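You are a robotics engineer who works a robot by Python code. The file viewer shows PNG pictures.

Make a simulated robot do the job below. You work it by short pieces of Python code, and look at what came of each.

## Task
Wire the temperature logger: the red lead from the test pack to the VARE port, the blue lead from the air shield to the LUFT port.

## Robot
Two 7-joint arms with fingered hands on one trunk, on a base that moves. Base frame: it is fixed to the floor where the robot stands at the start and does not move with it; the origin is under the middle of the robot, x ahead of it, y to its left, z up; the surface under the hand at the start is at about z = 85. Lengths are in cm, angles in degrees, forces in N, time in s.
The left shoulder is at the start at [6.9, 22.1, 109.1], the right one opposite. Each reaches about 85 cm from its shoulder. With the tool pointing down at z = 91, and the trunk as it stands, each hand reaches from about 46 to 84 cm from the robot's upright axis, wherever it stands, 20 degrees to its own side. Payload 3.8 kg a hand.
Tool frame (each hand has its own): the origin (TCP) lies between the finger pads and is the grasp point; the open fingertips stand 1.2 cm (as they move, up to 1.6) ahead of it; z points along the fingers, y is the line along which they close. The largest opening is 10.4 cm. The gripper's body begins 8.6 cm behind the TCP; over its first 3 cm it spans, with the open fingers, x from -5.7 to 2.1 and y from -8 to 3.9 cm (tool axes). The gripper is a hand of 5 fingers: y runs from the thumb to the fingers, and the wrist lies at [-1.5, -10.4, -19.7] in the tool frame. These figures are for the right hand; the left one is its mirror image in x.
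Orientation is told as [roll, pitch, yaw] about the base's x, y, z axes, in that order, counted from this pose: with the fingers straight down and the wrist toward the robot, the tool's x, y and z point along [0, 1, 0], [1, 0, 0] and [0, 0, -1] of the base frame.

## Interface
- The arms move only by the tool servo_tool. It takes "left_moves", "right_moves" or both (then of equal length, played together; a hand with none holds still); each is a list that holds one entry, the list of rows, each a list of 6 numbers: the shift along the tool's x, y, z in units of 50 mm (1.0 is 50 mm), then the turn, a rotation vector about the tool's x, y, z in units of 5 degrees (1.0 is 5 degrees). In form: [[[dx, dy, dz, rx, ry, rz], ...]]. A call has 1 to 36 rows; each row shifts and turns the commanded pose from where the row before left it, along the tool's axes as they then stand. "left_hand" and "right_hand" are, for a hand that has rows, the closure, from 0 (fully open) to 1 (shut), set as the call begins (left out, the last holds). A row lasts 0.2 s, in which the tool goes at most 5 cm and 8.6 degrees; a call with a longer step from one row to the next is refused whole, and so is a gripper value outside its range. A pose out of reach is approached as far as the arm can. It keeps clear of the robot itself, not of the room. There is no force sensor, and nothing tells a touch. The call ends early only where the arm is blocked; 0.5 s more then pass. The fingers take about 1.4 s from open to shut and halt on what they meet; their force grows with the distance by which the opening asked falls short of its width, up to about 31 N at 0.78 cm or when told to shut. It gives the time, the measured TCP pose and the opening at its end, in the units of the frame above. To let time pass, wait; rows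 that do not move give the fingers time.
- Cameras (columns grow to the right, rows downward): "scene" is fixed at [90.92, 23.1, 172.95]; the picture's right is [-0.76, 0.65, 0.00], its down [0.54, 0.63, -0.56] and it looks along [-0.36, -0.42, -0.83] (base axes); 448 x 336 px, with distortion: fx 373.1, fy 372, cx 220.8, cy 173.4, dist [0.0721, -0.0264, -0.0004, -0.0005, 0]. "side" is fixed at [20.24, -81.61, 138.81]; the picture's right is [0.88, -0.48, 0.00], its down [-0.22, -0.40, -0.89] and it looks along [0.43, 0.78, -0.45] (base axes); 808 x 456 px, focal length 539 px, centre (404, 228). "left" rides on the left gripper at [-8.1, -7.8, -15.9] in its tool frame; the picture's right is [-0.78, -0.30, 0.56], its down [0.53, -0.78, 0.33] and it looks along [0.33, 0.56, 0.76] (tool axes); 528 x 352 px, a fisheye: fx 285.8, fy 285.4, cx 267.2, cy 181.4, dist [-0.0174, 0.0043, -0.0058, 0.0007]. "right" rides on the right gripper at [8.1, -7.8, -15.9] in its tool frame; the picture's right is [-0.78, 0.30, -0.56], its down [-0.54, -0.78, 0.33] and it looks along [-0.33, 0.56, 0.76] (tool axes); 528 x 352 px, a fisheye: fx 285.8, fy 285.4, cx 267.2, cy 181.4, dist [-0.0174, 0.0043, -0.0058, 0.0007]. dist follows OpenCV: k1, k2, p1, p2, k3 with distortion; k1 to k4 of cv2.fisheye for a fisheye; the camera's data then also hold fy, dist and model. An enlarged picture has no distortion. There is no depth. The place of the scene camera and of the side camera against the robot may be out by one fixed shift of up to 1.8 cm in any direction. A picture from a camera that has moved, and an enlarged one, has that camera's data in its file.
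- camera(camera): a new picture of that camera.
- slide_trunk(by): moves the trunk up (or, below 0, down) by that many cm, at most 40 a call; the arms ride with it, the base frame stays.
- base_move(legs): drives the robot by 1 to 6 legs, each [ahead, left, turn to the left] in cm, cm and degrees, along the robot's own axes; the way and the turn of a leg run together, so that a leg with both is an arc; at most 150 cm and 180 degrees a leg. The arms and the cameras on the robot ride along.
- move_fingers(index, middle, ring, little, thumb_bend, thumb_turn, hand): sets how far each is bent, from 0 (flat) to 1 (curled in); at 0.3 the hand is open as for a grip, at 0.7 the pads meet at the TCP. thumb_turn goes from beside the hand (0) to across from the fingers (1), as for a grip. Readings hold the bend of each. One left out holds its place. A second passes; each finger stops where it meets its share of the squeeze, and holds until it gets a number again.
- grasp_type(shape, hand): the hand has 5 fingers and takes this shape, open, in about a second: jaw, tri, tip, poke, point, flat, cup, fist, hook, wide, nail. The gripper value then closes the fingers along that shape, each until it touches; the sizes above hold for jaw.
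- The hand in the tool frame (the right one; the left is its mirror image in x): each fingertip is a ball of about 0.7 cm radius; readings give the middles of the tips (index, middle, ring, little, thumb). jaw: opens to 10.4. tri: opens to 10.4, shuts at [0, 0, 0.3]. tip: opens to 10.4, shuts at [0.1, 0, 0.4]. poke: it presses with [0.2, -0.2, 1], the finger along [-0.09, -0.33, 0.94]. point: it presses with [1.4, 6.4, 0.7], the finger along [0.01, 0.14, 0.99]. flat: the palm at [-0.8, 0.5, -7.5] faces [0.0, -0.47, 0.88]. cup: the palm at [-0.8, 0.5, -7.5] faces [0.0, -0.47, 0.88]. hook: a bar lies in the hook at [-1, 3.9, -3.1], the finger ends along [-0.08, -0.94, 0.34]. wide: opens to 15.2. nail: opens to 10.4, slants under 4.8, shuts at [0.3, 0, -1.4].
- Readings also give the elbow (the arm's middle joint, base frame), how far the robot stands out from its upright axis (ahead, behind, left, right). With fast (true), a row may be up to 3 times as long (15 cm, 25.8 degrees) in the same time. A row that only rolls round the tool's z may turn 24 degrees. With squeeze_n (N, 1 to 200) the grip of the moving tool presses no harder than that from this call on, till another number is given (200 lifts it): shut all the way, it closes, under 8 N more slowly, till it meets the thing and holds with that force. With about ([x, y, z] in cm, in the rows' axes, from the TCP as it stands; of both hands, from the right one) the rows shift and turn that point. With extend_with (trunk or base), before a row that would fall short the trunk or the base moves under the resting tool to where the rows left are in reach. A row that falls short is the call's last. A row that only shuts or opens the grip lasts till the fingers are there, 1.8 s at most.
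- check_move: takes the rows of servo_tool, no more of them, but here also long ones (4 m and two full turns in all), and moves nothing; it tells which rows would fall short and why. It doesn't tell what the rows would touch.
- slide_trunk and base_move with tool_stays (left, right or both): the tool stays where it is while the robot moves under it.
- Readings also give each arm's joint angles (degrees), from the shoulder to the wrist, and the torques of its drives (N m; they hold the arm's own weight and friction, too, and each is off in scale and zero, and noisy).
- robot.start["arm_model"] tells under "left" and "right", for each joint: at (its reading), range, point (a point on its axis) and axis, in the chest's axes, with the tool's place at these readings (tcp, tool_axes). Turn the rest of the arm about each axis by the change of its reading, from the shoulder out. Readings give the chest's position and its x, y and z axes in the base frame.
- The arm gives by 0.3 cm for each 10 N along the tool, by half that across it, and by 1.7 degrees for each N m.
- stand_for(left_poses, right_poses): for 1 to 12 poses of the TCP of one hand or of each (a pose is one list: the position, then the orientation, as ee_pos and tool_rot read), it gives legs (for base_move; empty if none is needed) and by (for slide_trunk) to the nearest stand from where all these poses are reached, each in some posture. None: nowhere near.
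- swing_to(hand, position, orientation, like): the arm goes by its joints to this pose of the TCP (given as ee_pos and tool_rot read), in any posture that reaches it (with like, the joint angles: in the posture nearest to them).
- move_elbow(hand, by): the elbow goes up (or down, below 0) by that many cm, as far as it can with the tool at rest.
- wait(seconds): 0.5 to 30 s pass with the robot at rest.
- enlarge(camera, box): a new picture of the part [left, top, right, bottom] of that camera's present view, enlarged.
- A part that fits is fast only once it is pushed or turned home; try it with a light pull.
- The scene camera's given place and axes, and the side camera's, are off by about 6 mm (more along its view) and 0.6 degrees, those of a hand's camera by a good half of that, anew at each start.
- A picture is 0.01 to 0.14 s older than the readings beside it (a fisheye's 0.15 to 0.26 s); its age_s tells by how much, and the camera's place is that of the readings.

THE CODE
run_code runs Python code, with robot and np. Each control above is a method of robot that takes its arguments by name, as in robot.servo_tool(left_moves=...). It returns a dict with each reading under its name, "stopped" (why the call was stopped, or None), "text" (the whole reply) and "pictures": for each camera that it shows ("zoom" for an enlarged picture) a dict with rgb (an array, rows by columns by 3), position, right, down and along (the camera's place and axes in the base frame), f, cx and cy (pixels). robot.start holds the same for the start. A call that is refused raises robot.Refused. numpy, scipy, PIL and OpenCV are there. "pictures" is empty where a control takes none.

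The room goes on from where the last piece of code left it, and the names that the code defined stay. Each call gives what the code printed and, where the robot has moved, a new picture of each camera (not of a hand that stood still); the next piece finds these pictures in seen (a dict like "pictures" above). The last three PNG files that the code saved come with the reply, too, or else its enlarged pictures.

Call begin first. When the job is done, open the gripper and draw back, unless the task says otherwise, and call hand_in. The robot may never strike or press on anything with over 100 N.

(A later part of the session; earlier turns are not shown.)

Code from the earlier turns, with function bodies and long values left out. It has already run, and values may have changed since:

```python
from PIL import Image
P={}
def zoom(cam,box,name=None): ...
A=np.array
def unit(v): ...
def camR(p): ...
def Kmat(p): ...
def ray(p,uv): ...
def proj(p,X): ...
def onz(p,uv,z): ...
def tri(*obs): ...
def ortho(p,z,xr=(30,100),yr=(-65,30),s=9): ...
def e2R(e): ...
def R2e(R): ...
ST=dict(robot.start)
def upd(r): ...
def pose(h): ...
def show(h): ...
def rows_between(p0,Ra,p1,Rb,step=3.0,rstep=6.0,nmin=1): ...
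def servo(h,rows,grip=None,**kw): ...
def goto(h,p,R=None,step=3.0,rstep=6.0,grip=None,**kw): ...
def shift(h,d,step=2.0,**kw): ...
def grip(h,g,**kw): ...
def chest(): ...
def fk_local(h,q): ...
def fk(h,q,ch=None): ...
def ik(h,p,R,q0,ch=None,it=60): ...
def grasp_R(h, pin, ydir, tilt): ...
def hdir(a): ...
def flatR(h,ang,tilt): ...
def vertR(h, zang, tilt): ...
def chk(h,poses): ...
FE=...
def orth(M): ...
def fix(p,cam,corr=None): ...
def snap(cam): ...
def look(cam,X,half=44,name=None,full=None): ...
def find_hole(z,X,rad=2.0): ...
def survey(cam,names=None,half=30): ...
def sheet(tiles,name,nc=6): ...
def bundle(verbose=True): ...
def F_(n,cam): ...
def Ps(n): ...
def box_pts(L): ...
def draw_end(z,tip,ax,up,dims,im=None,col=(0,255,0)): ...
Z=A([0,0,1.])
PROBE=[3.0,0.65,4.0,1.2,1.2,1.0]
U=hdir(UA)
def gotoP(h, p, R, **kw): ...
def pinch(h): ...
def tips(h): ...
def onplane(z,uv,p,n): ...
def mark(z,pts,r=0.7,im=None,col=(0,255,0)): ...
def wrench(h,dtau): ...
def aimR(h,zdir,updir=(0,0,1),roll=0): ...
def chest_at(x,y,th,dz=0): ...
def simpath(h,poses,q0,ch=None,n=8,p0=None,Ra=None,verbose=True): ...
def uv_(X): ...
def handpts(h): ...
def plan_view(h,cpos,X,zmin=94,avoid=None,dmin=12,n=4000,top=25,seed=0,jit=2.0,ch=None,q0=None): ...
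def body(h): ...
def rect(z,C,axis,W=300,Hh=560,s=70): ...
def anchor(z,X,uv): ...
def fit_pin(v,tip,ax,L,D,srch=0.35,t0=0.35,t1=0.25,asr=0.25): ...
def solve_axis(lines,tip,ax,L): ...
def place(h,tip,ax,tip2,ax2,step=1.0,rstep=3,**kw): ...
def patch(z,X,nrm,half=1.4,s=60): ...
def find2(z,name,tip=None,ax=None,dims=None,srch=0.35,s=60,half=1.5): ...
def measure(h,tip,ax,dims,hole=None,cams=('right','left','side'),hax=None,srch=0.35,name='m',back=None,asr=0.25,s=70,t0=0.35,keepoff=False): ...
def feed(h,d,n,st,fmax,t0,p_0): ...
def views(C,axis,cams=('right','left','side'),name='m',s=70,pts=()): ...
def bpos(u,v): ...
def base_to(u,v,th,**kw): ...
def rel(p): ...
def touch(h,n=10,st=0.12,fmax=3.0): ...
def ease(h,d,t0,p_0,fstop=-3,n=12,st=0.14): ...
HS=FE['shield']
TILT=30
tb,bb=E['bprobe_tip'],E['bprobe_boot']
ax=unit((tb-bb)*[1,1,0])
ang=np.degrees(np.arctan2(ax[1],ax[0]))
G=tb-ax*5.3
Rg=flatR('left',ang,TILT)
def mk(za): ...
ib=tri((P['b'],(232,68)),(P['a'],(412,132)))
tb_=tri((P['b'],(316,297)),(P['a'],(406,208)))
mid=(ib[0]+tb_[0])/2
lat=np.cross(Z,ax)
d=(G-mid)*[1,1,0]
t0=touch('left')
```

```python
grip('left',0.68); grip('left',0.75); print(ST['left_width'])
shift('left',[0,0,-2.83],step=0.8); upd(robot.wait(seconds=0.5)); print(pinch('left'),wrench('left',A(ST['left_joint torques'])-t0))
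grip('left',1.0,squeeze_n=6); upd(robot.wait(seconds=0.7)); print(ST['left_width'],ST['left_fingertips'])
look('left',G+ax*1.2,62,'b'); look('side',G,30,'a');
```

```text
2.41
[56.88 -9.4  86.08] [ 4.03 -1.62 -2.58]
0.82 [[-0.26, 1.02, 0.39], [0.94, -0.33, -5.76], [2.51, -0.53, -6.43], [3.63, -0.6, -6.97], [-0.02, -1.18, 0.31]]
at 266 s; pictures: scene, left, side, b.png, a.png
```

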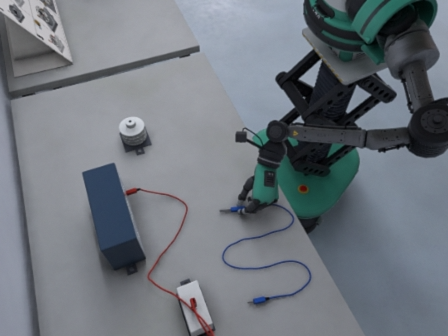

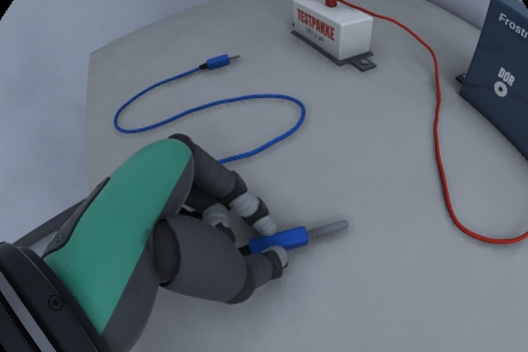

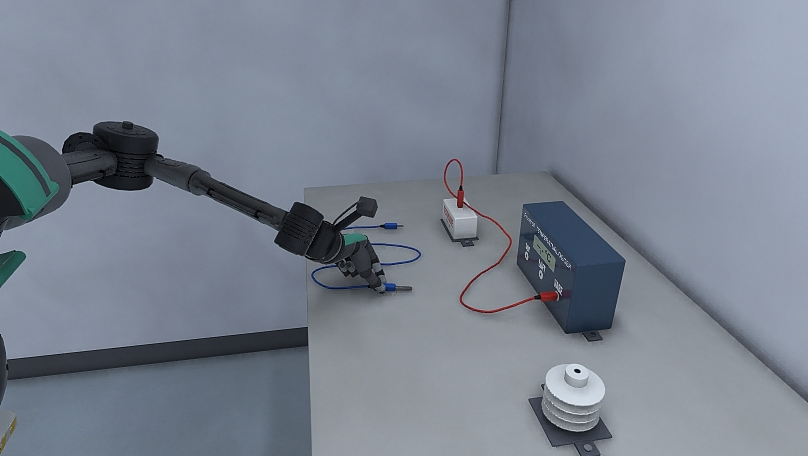

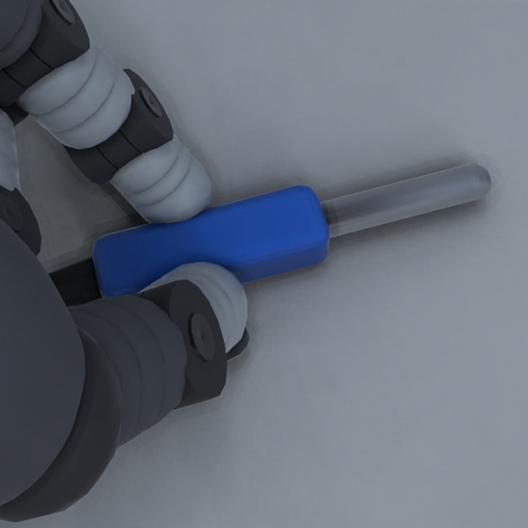

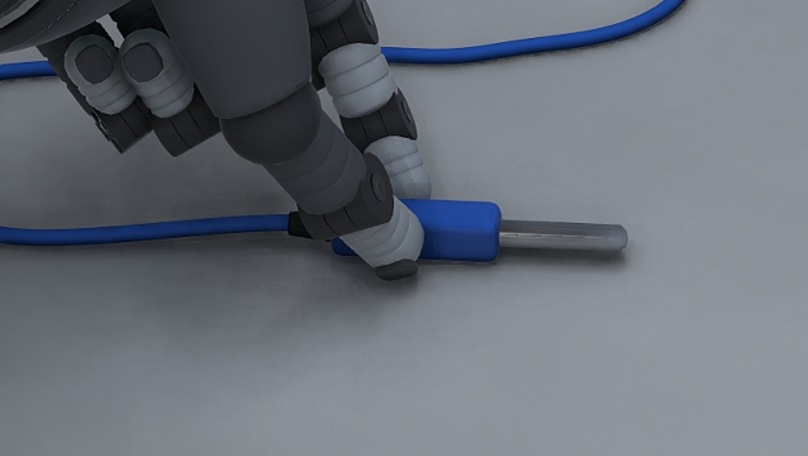

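```python
grip('left',1.0,squeeze_n=18); upd(robot.wait(seconds=0.7)); print(ST['left_width'])
shift('left',[0,0,3],step=0.6); upd(robot.wait(seconds=0.5)); print(ST['left_width'])
look('left',pinch('left')+ax*1.2,62,'b')
if 0.3<ST['left_width']<1.1:
    shift('left',[0,0,7],step=1.2)
    gotoP('left',A([57,-17,99.]),flatR('left',ang-65,TILT),step=1.2,rstep=4); show('left')
    Rv=vertR('left',0,TILT)
    gotoP('left',A([58,-26,102.]),Rv,step=1.2,rstep=4); show('left')
    upd(robot.wait(seconds=1))
```

```text
0.62
0.62
left pos [ 57.11 -16.87  99.3 ] rot [-30.2   0.1  -4.7] w 0.62 q [ 73.7  81.1 -62.1 103.   85.9 -48.4  46.1] elbow [ 20.69  13.84 113.04]
left pos [ 57.72 -26.1  102.04] rot [ 60.1   0.  -89.8] w 0.62 q [ 76.5  74.3 -69.6 118.   48.4 -32.8 -30.5] elbow [ 23.15  11.61 112.06]
at 282 s; pictures: scene, left, side, b.png
```

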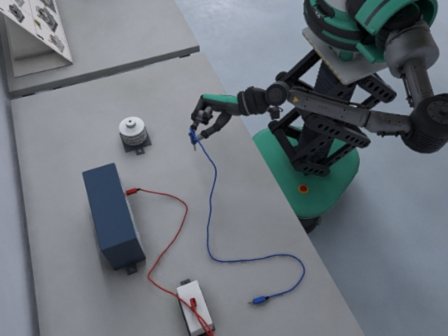

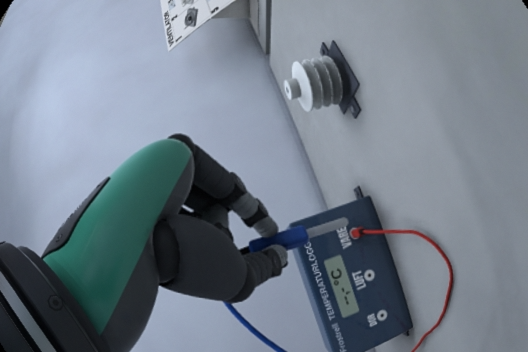

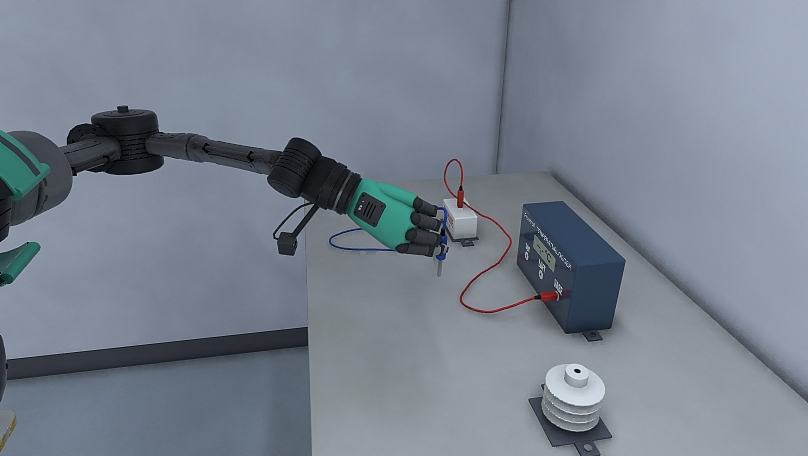

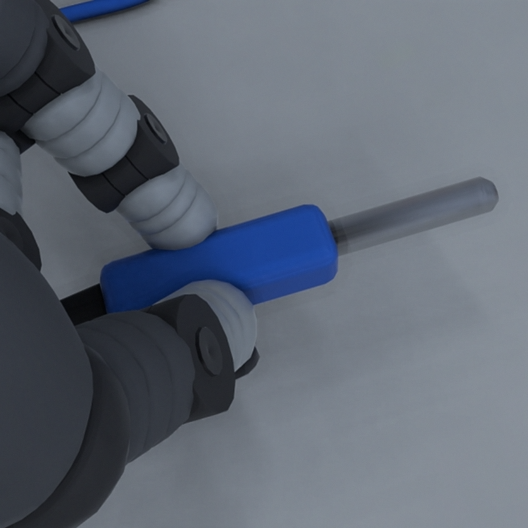

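```python
gotoP('left',A([58,-41,102.5]),Rv,step=0.8); 
gotoP('left',HS+[0,0,9.5],Rv,step=0.8); upd(robot.wait(seconds=1)); show('left')
look('left',HS+[0,0,4],75,'a'); look('side',HS+[0,0,4],50,'b'); look('scene',HS+[0,0,4],30,'c');
```

```text
left pos [ 64.09 -47.92 102.38] rot [ 59.7   0.  -89.7] w 0.67 q [ 85.   29.2 -73.8  81.9  37.  -42.  -26.2] elbow [ 33.62  -8.41 110.01]
at 291 s; pictures: scene, left, side, a.png, b.png, c.png
```

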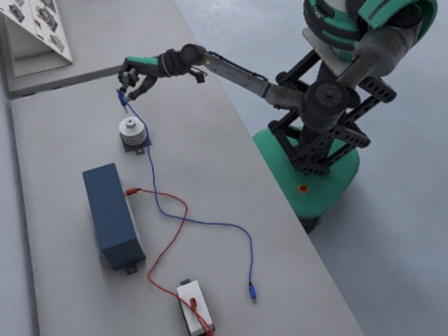

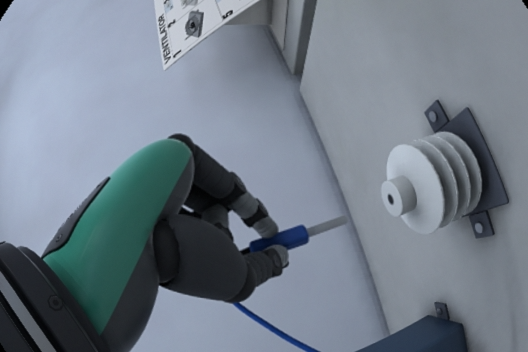

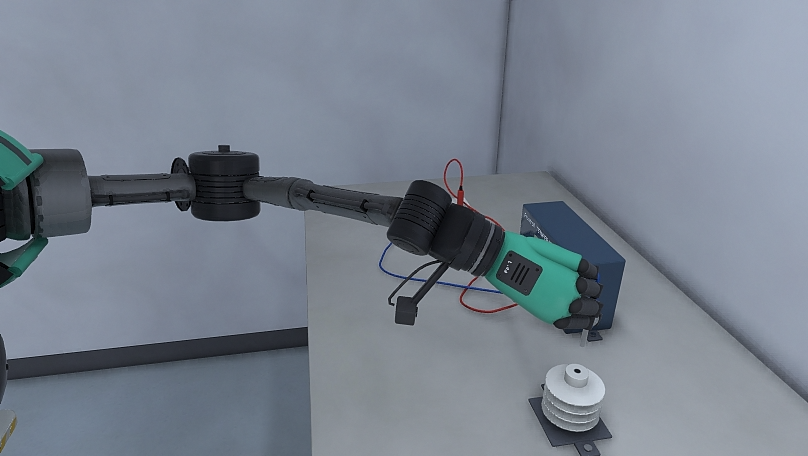

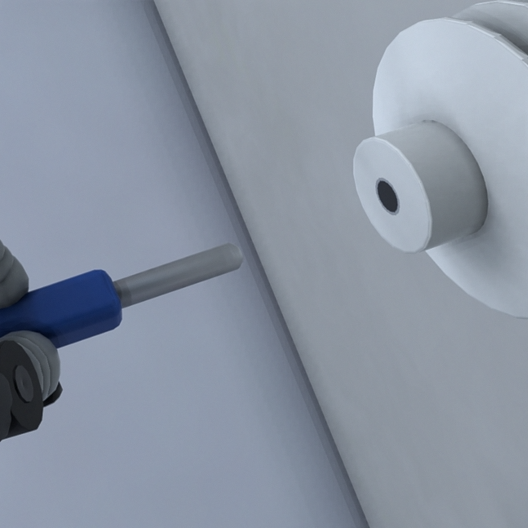

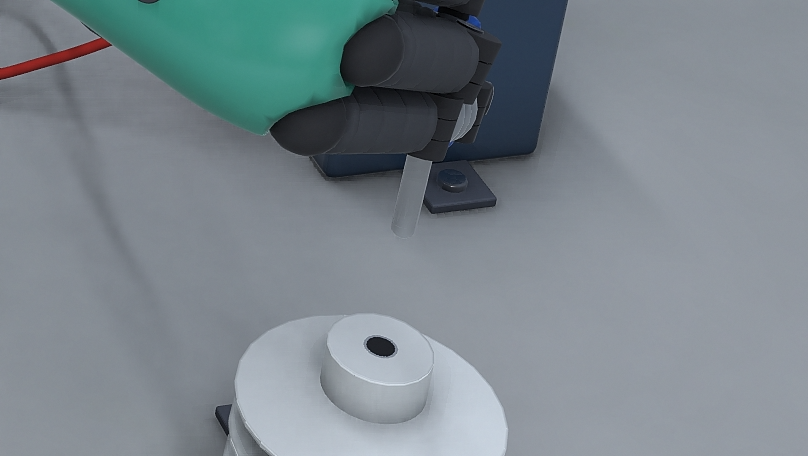

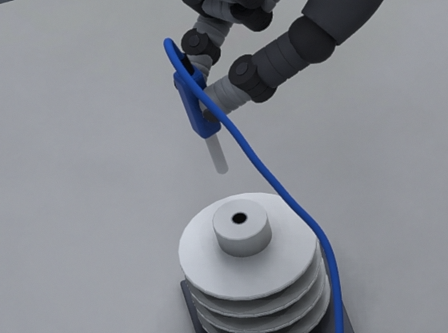

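```python
tp,e=tri((P['a'],(241,255)),(P['b'],(402,234)),(P['c'],(224,172))); print(tp-HS,e)
C3=('left','side','scene')
tp,axp=measure('left',tp,-Z,PROBE,cams=C3,name='m1'); print(np.degrees(axp[:2]),(tp-HS)*10)
place('left',tp,axp,HS+[0,0,1.0],-Z); upd(robot.wait(seconds=1.5))
tp,axp=measure('left',HS+[0,0,1.0],-Z,PROBE,hole='shield',cams=C3,name='m2'); print(np.degrees(axp[:2]),(tp-HS)*10); show('left')
```

```text
[0.19 0.21 3.73] [0.1  0.1  0.06]
   left resid mm 0.07 0.02
   side resid mm -0.46 -0.11
   scene resid mm -0.61 -0.15
[-1.5   0.56] [ 2.32  2.01 37.3 ]
  anchor left [-0.18  0.68] mm [10.1 72. ]
  anchor side [0. 0.] mm [12.5 72. ]
  anchor scene [-0.02 -0.14] mm [11.4 72. ]
   left resid mm -0.01 0.0
   side resid mm 0.07 -0.03
   scene resid mm 0.09 -0.04
[-0.64  1.26] [-0.04  0.02 10.  ]
left pos [ 63.75 -48.05  99.71] rot [ 61.3  -0.7 -89.8] w 0.67 q [ 82.1  29.7 -75.2  83.1  30.1 -39.3 -21.2] elbow [ 33.02  -7.72 108.1 ]
at 293 s; pictures: scene, left, side, m1.png, m2.png
```

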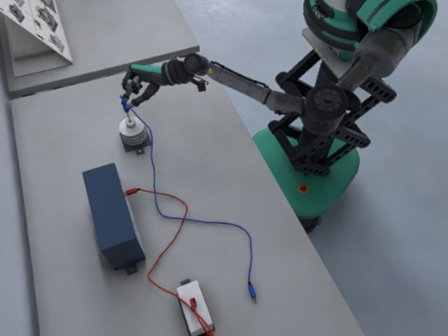

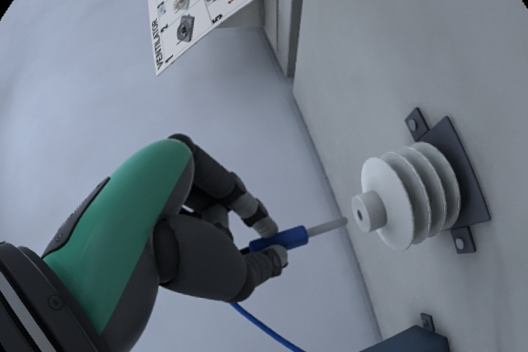

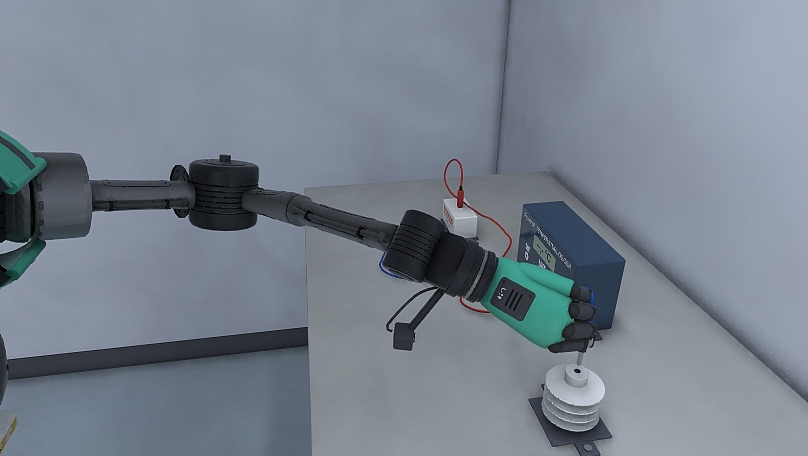

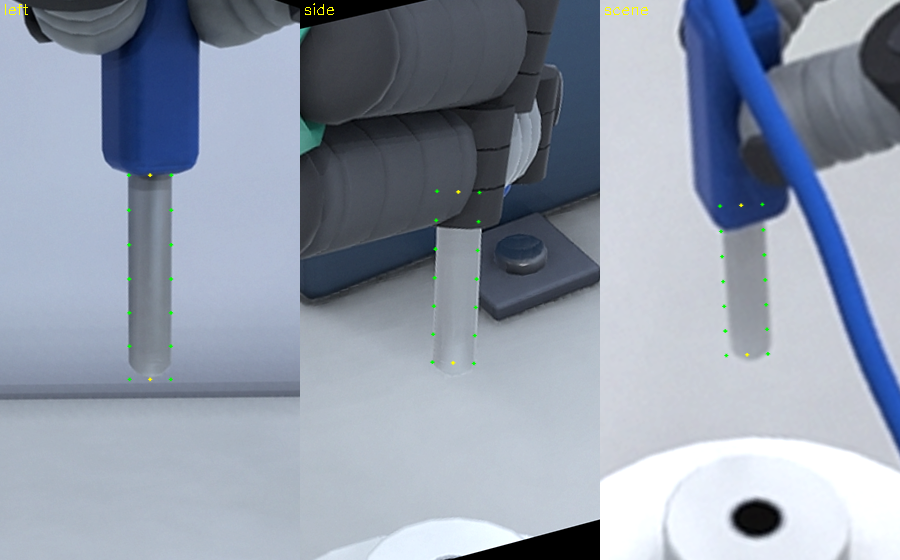

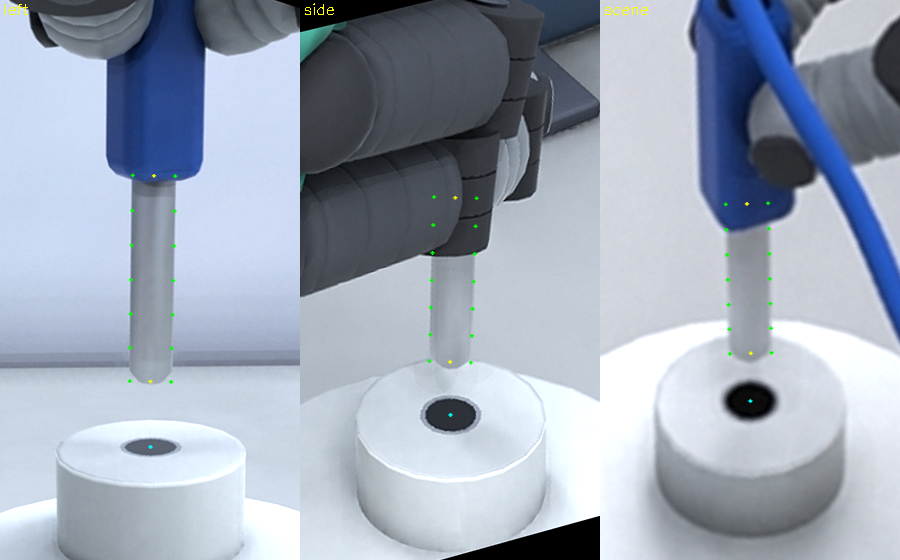

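```python
place('left',tp,axp,HS+[0,0,0.35],-Z,step=0.3,rstep=1); upd(robot.wait(seconds=1.5))
tp,axp=measure('left',HS+[0,0,0.35],-Z,PROBE,hole='shield',cams=C3,name='m2'); print(np.degrees(axp[:2]),(tp-HS)*10); show('left')
```

```text
anchor left [-0.87  1.62] mm [ 8. 56.]
  anchor side [0. 0.] mm [12.1 46. ]
  anchor scene [0. 0.] mm [10.4 43. ]
   left resid mm -0.07 0.1
   side resid mm 0.42 -0.66
   scene resid mm 0.53 -0.83
[-1.95  1.58] [-0.13  0.67  3.5 ]
left pos [ 63.66 -47.86  99.12] rot [ 62.2  -1.8 -89.8] w 0.67 q [ 80.3  30.3 -74.6  83.8  26.8 -37.9 -19.2] elbow [ 32.77  -7.59 107.58]
at 296 s; pictures: scene, left, side, m2.png
```

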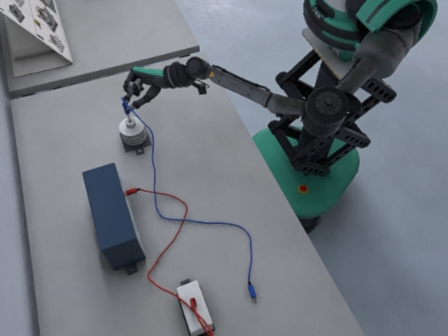

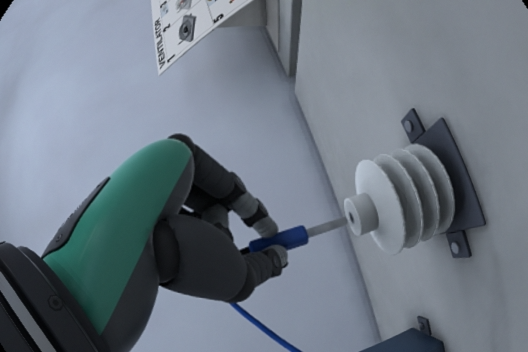

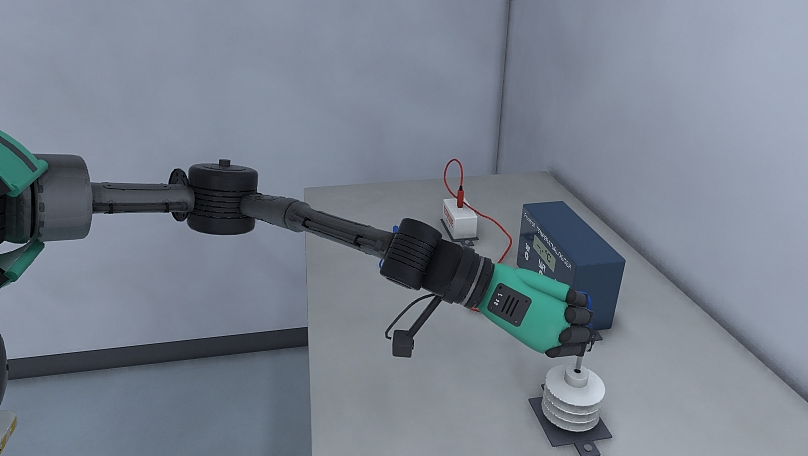

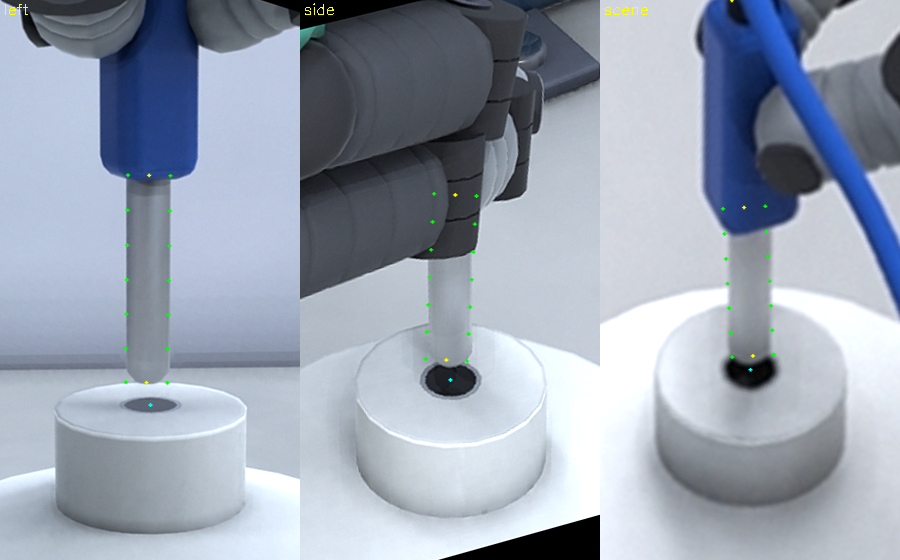

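```python
tp,axp=measure('left',HS+[0,0,0.35],-Z,PROBE,hole='shield',cams=('left','scene'),name='m1'); print(np.degrees(axp[:2]),(tp-HS)*10)
d=(HS-tp)*[1,1,0]
if np.linalg.norm(d)<0.12:
    shift('left',d+[0,0,-0.1]); shift('left',[0,0,-0.1])
    t0=A(ST['left_joint torques']); p_0=pose('left')[0]
    feed('left',-Z,6,0.2,7,t0,p_0)
    views(HS+[0,0,1.5],-Z,cams=C3,name='m2')
```

```text
anchor left [-0.87  1.62] mm [ 8.1 56. ]
  anchor scene [0. 0.] mm [10.4 43. ]
   left resid mm -0.0 0.0
   scene resid mm -0.0 0.0
[0.36 0.32] [0.35 0.41 3.5 ]
0 adv 0.25 [-0.11 -0.12 -0.25] F [ 2.17 -1.51 -0.7 ] along -0.7 w 0.67
1 adv 0.42 [ 0.06 -0.05 -0.42] F [ 0.68 -1.2  -0.8 ] along -0.8 w 0.67
2 adv 0.69 [-0.15 -0.03 -0.69] F [ 5.95 -5.76 -2.24] along -2.2 w 0.67
3 adv 0.92 [-0.13  0.   -0.92] F [ 2.33 -1.79 -0.72] along -0.7 w 0.67
4 adv 1.16 [-0.03  0.1  -1.16] F [ 4.8  -3.98 -1.94] along -1.9 w 0.63
5 adv 1.23 [ 0.05 -0.02 -1.23] F [ 2.27 -1.86 -0.26] along -0.3 w 0.64
at 301 s; pictures: scene, left, side, m1.png, m2.png
```

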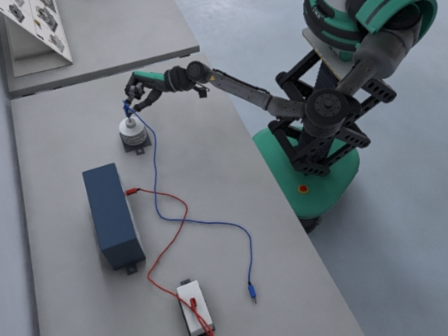

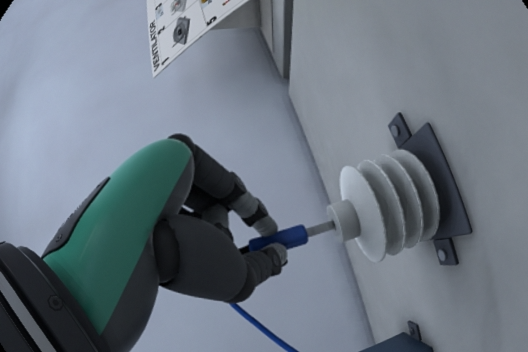

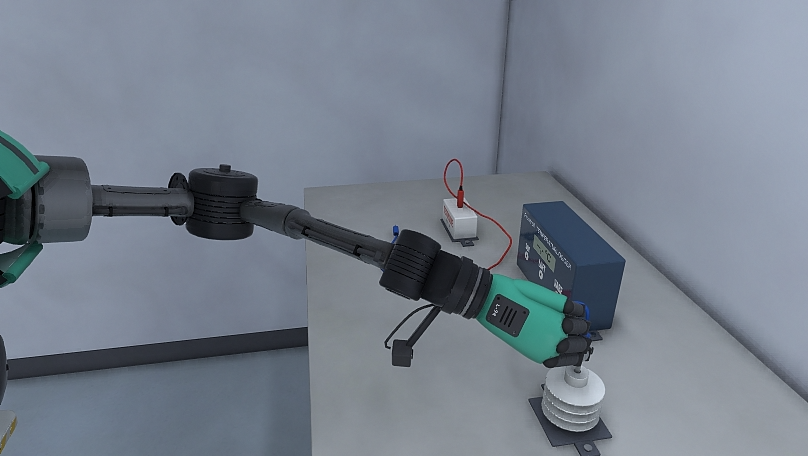

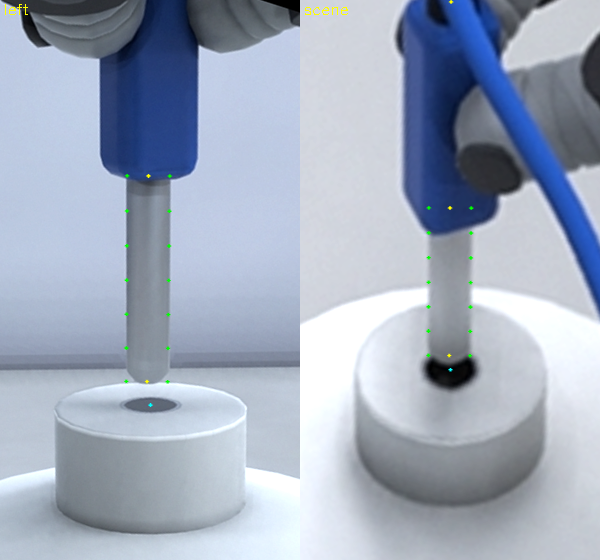

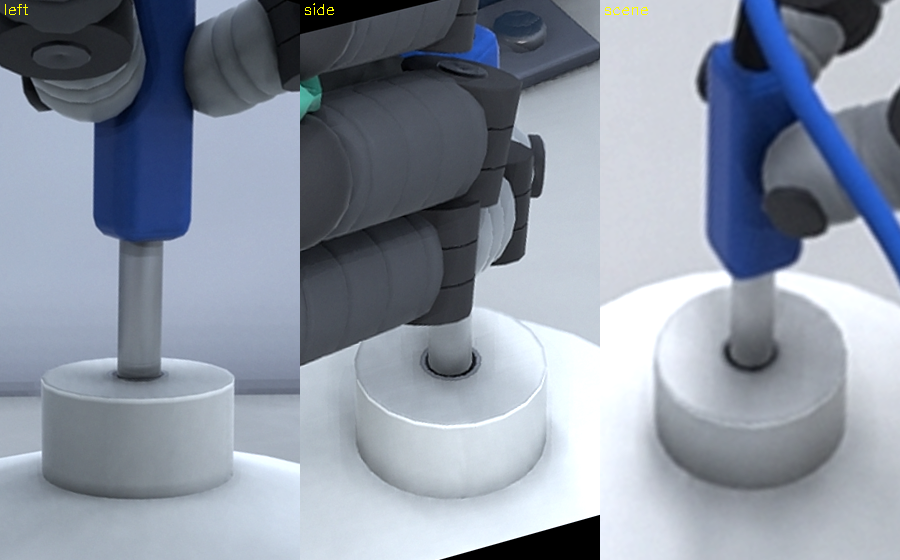

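```python
shift('left',[0.03,0.03,0])
feed('left',-Z,16,0.18,14,t0,p_0)
views(HS+[0,0,1.5],-Z,cams=C3,name='m2'); print(ST['left_fingertips'])
```

```text
0 adv 1.37 [-0.02  0.02 -1.37] F [ 1.99 -1.8   0.95] along 1.0 w 0.64
1 adv 1.54 [-0.07 -0.03 -1.54] F [ 2.19 -2.9   1.61] along 1.6 w 0.64
2 adv 1.68 [-0.12  0.11 -1.68] F [ 2.04 -2.02  0.8 ] along 0.8 w 0.64
3 adv 1.90 [-0.18  0.17 -1.9 ] F [ 2.49 -1.53  1.34] along 1.3 w 0.64
4 adv 2.05 [-0.05  0.16 -2.05] F [ 2.17 -1.04  1.87] along 1.9 w 0.65
5 adv 2.09 [-0.05  0.15 -2.09] F [ 3.51 -2.35  3.06] along 3.1 w 0.66
6 adv 2.07 [-0.01  0.05 -2.07] F [ 1.48 -0.88  4.83] along 4.8 w 0.66
7 adv 2.25 [-0.13  0.08 -2.25] F [ 1.61 -0.72  6.65] along 6.6 w 0.66
8 adv 2.29 [-0.07  0.04 -2.29] F [ 4.13 -2.01  6.27] along 6.3 w 0.66
9 adv 2.29 [-0.13  0.01 -2.29] F [ 3.96 -2.38  7.11] along 7.1 w 0.66
10 adv 2.73 [-0.08 -0.01 -2.73] F [ 3.76 -2.    4.72] along 4.7 w 0.66
11 adv 2.78 [-0.11  0.02 -2.78] F [ 5.08 -3.73  4.31] along 4.3 w 0.66
12 adv 3.13 [-0.09  0.1  -3.13] F [ 3.53 -1.81  5.38] along 5.4 w 0.66
13 adv 3.29 [-0.12  0.01 -3.29] F [ 7.18 -4.77  4.06] along 4.1 w 0.66
14 adv 3.39 [-0.09  0.09 -3.39] F [ 8.82 -5.61  5.52] along 5.5 w 0.66
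15 adv 3.42 [-0.09  0.09 -3.42] F [ 6.04 -2.85  7.56] along 7.6 w 0.66
[[-0.13, 1.0, 0.38], [0.86, -0.23, -5.75], [2.49, -0.39, -6.51], [3.75, -0.65, -6.95], [0.04, -1.13, 0.2]]
at 309 s; pictures: scene, left, side, m2.png
```

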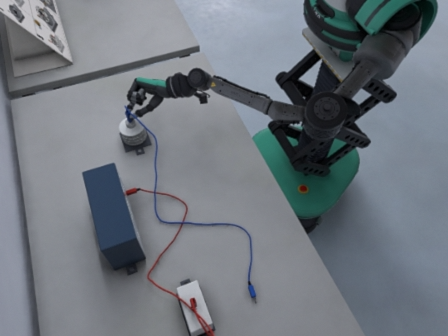

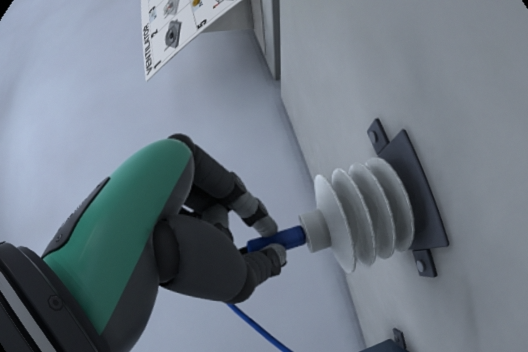

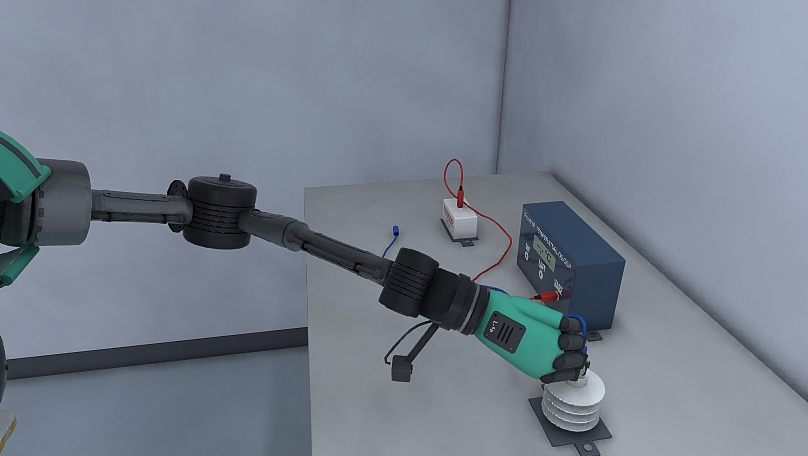

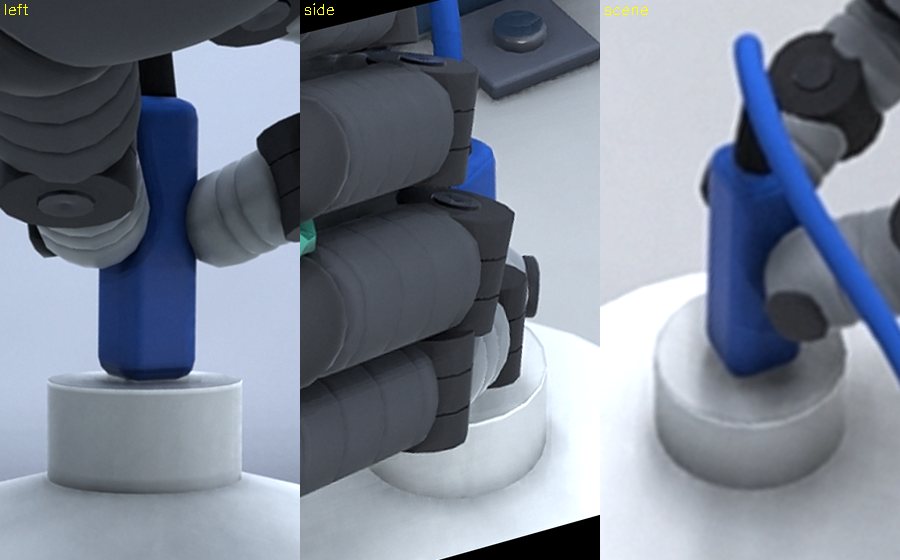

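```python
feed('left',-Z,4,0.13,12,t0,p_0)
views(HS+[0,0,1.5],-Z,cams=C3,name='m1')
nb=ease('left',-Z,t0,p_0,-3.0)
views(HS+[0,0,1.5],-Z,cams=C3,name='m2')
feed('left',-Z,12,0.15,11,t0,p_0)
nb=ease('left',-Z,t0,p_0,3.5)
```

```text
0 adv 3.53 [-0.19  0.08 -3.53] F [10.8  -7.48  6.89] along 6.9 w 0.66
1 adv 3.55 [-0.17  0.06 -3.55] F [ 7.23 -3.52  8.74] along 8.7 w 0.68
2 adv 3.58 [-0.18  0.06 -3.58] F [ 6.87 -2.97 10.37] along 10.4 w 0.68
3 adv 3.48 [-0.27  0.03 -3.48] F [ 5.7  -2.   11.08] along 11.1 w 0.68
back 0 adv 3.47 along 9.6
back 1 adv 3.43 along 8.6
back 2 adv 3.51 along 6.6
back 3 adv 3.47 along 5.8
back 4 adv 3.46 along 3.9
back 5 adv 3.49 along 4.4
back 6 adv 3.47 along 3.0
back 7 adv 3.32 along 1.8
back 8 adv 3.31 along 0.0
back 9 adv 3.28 along -0.6
back 10 adv 3.28 along -2.5
back 11 adv 3.25 along -2.8
0 adv 3.27 [-0.04 -0.02 -3.27] F [ 6.88 -5.9  -2.13] along -2.1 w 0.65
1 adv 3.29 [-0.04 -0.02 -3.29] F [ 6.57 -4.07 -0.61] along -0.6 w 0.65
2 adv 3.38 [-0.07  0.11 -3.38] F [ 5.88 -3.07  1.04] along 1.0 w 0.66
3 adv 3.42 [-0.08  0.1  -3.42] F [ 7.78 -5.54  2.37] along 2.4 w 0.65
4 adv 3.45 [-0.21  0.07 -3.45] F [ 7.36 -5.2   3.51] along 3.5 w 0.65
5 adv 3.48 [-0.22  0.07 -3.48] F [ 7.17 -4.29  5.08] along 5.1 w 0.65
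6 adv 3.60 [-0.16  0.01 -3.6 ] F [ 7.17 -4.51  6.03] along 6.0 w 0.62
7 adv 3.62 [-0.15  0.   -3.62] F [ 7.19 -4.42  7.32] along 7.3 w 0.63
8 adv 3.64 [-0.17  0.   -3.64] F [ 8.51 -5.36  7.76] along 7.8 w 0.63
9 adv 3.55 [-0.1   0.06 -3.55] F [ 3.7  -1.11 11.43] along 11.4 w 0.63
back 0 adv 3.54 along 8.1
back 1 adv 3.51 along 7.4
back 2 adv 3.55 along 5.9
back 3 adv 3.53 along 5.1
back 4 adv 3.50 along 4.5
back 5 adv 3.42 along 2.1
at 321 s; pictures: scene, side, m1.png, m2.png
```

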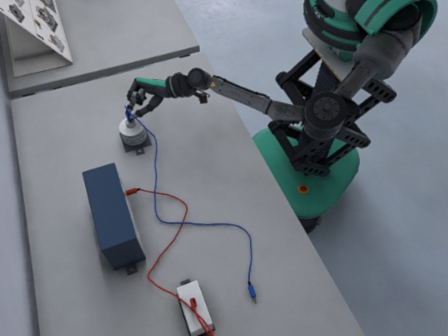

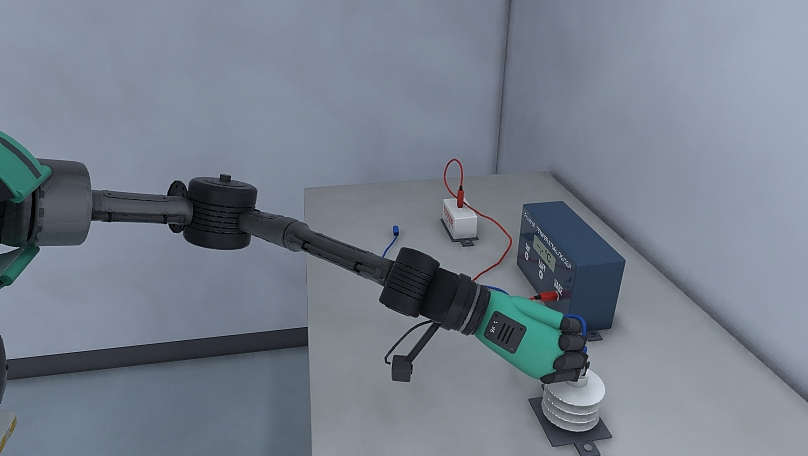

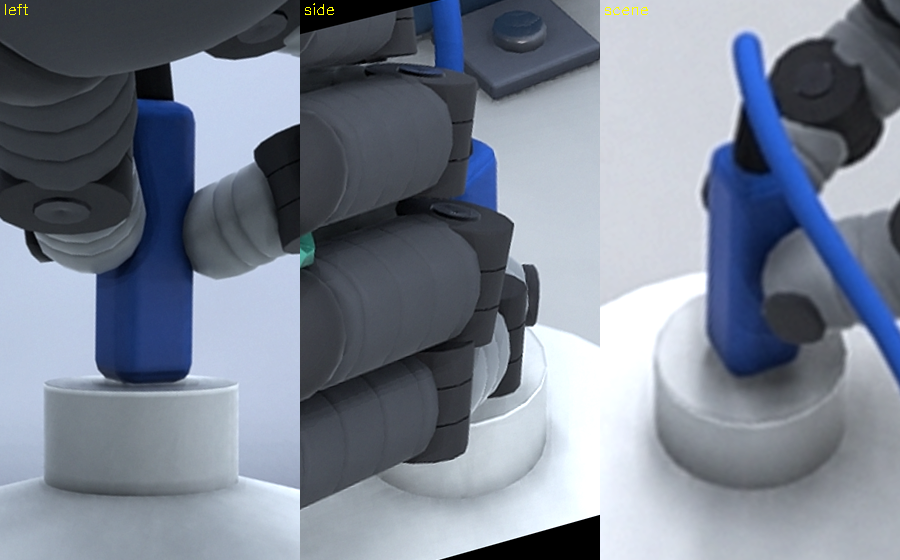

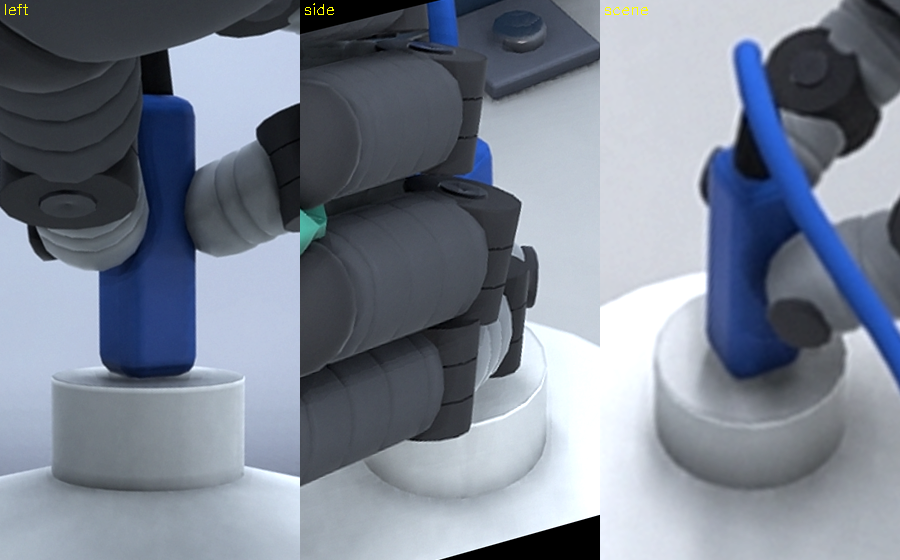

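```python
grip('left',0.7); upd(robot.wait(seconds=0.5)); print(ST['left_width'])
Rl=pose('left')[1]
shift('left',-Rl[:,2]*5,step=0.8)
views(HS+[0,0,1.5],-Z,cams=C3,name='m1')
shift('left',A([-5,0,10.]),step=1.5); show('left')
Xp=onz(fix(snap('scene'),'scene'),(252,291),85.38); print(Xp)
look('scene',Xp,28,'a'); look('side',Xp,28,'b');
```

```text
3.03
left pos [ 54.13 -47.81 107.57] rot [ 62.2  -1.9 -89.9] w 3.03 q [ 83.8  34.4 -69.5 106.1  28.6 -58.  -15.1] elbow [ 33.04  -5.63 109.53]
[69.53  8.17 85.38]
at 328 s; pictures: scene, left, side, m1.png, a.png, b.png
```

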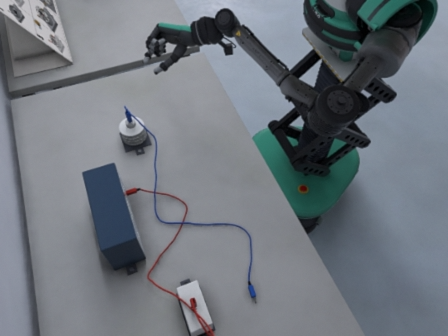

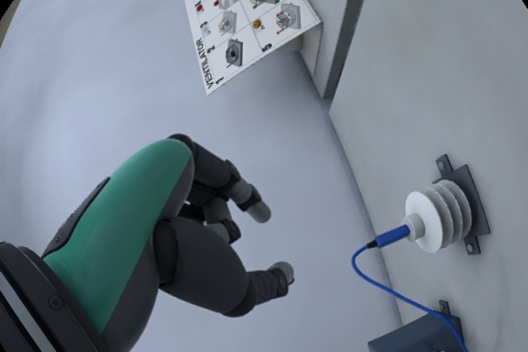

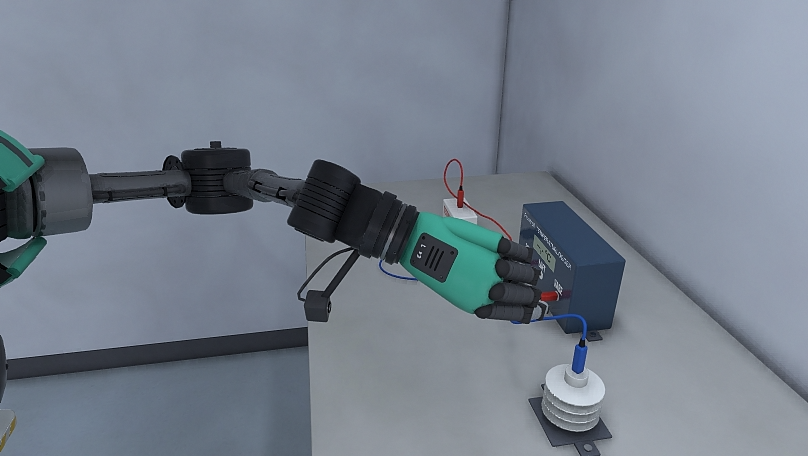

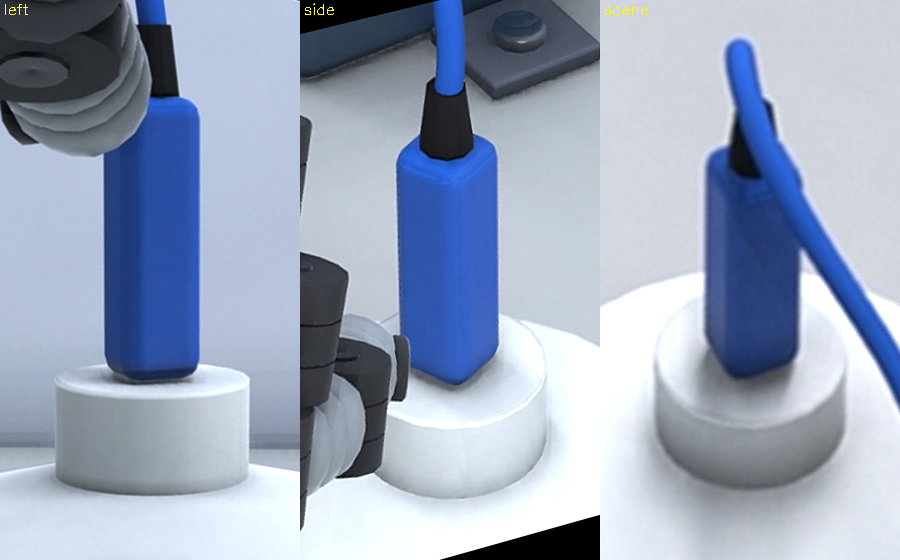

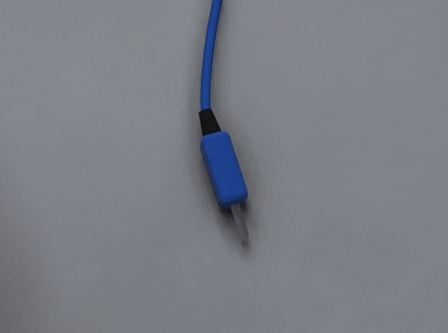

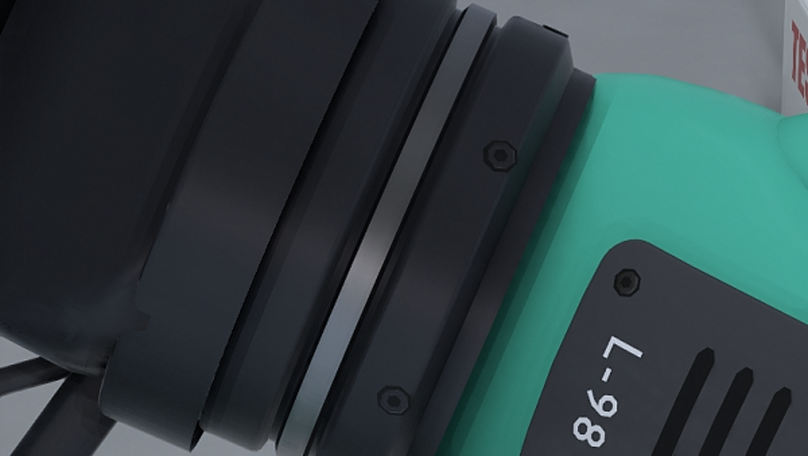

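```python
pp=rel([44,22,110]); Rr=e2R([0,-10,-19]); pp2=rel([32,46,103]); Rr2=e2R([0,0,-8])
print(chk('left',[(pp,Rr),(pp2,Rr2)]))
goto('left',pp,Rr); goto('left',pp2,Rr2); show('left')
pp=rel([38,-30,110]); Rr=e2R([0,-10,-25]); print(chk('right',[(pp,Rr)]))
goto('right',pp,Rr,grip=0.72); show('right')
base_to(12,22,-19); show('right'); show('left')
look('scene',Xp,28,'a'); look('side',Xp,28,'b'); look('side',FE['LUFT']-U*10,90,'c');
```

```text
every row is in reach
left fingertips at the last pose, as now bent (base frame): [[40.1, 2.9, 102.5], [37.6, 4.0, 107.6], [37.5, 5.8, 108.4], [37.5, 6.9, 109.1], [35.5, 3.5, 102.6]]
left pos [ 37.88   3.31 102.91] rot [ 0.   0.2 -7.9] w 3.03 q [ 71.8 135.2 -60.6 134.3  99.1 -49.   18.4] elbow [ -3.93  15.88 124.65]
right hand would fall short: row 1 (row 1: joint 4 at its end (1 is at the shoulder); short by 8.3 cm and 5.0 degrees; the last pose is in reach with the trunk moved by -5.0 cm; with extend_with the robot looks for a place from which the rows are in reach)
right fingertips at the last pose, as now bent (base frame): [[21.2, -71.6, 110.0], [17.5, -70.8, 114.5], [16.4, -72.1, 115.2], [15.8, -73.0, 115.9], [16.8, -69.5, 109.2]]
right pos [ 13.24 -76.64 106.78] rot [  0.1  -5.  -27.3] w 2.67 q [-14.3  58.8  61.1 143.8  72.1 -99.3  30.9] elbow [-21.15 -76.37 102.59]
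base u,v,h [12.15 22.54] -18.9
right pos [ 38.92 -29.73 106.84] rot [  0.3  -5.1 -27.5] w 2.67 q [-14.2  58.9  61.  143.8  72.1 -99.2  30.9] elbow [  4.23 -29.06 102.72]
left pos [ 63.84  50.21 103.  ] rot [ 0.1  0.1 -8.1] w 3.03 q [ 72.  135.4 -60.3 134.4  99.5 -49.4  18.2] elbow [ 22.15  62.91 124.66]
at 339 s; pictures: scene, right, left, side, a.png, b.png, c.png
```

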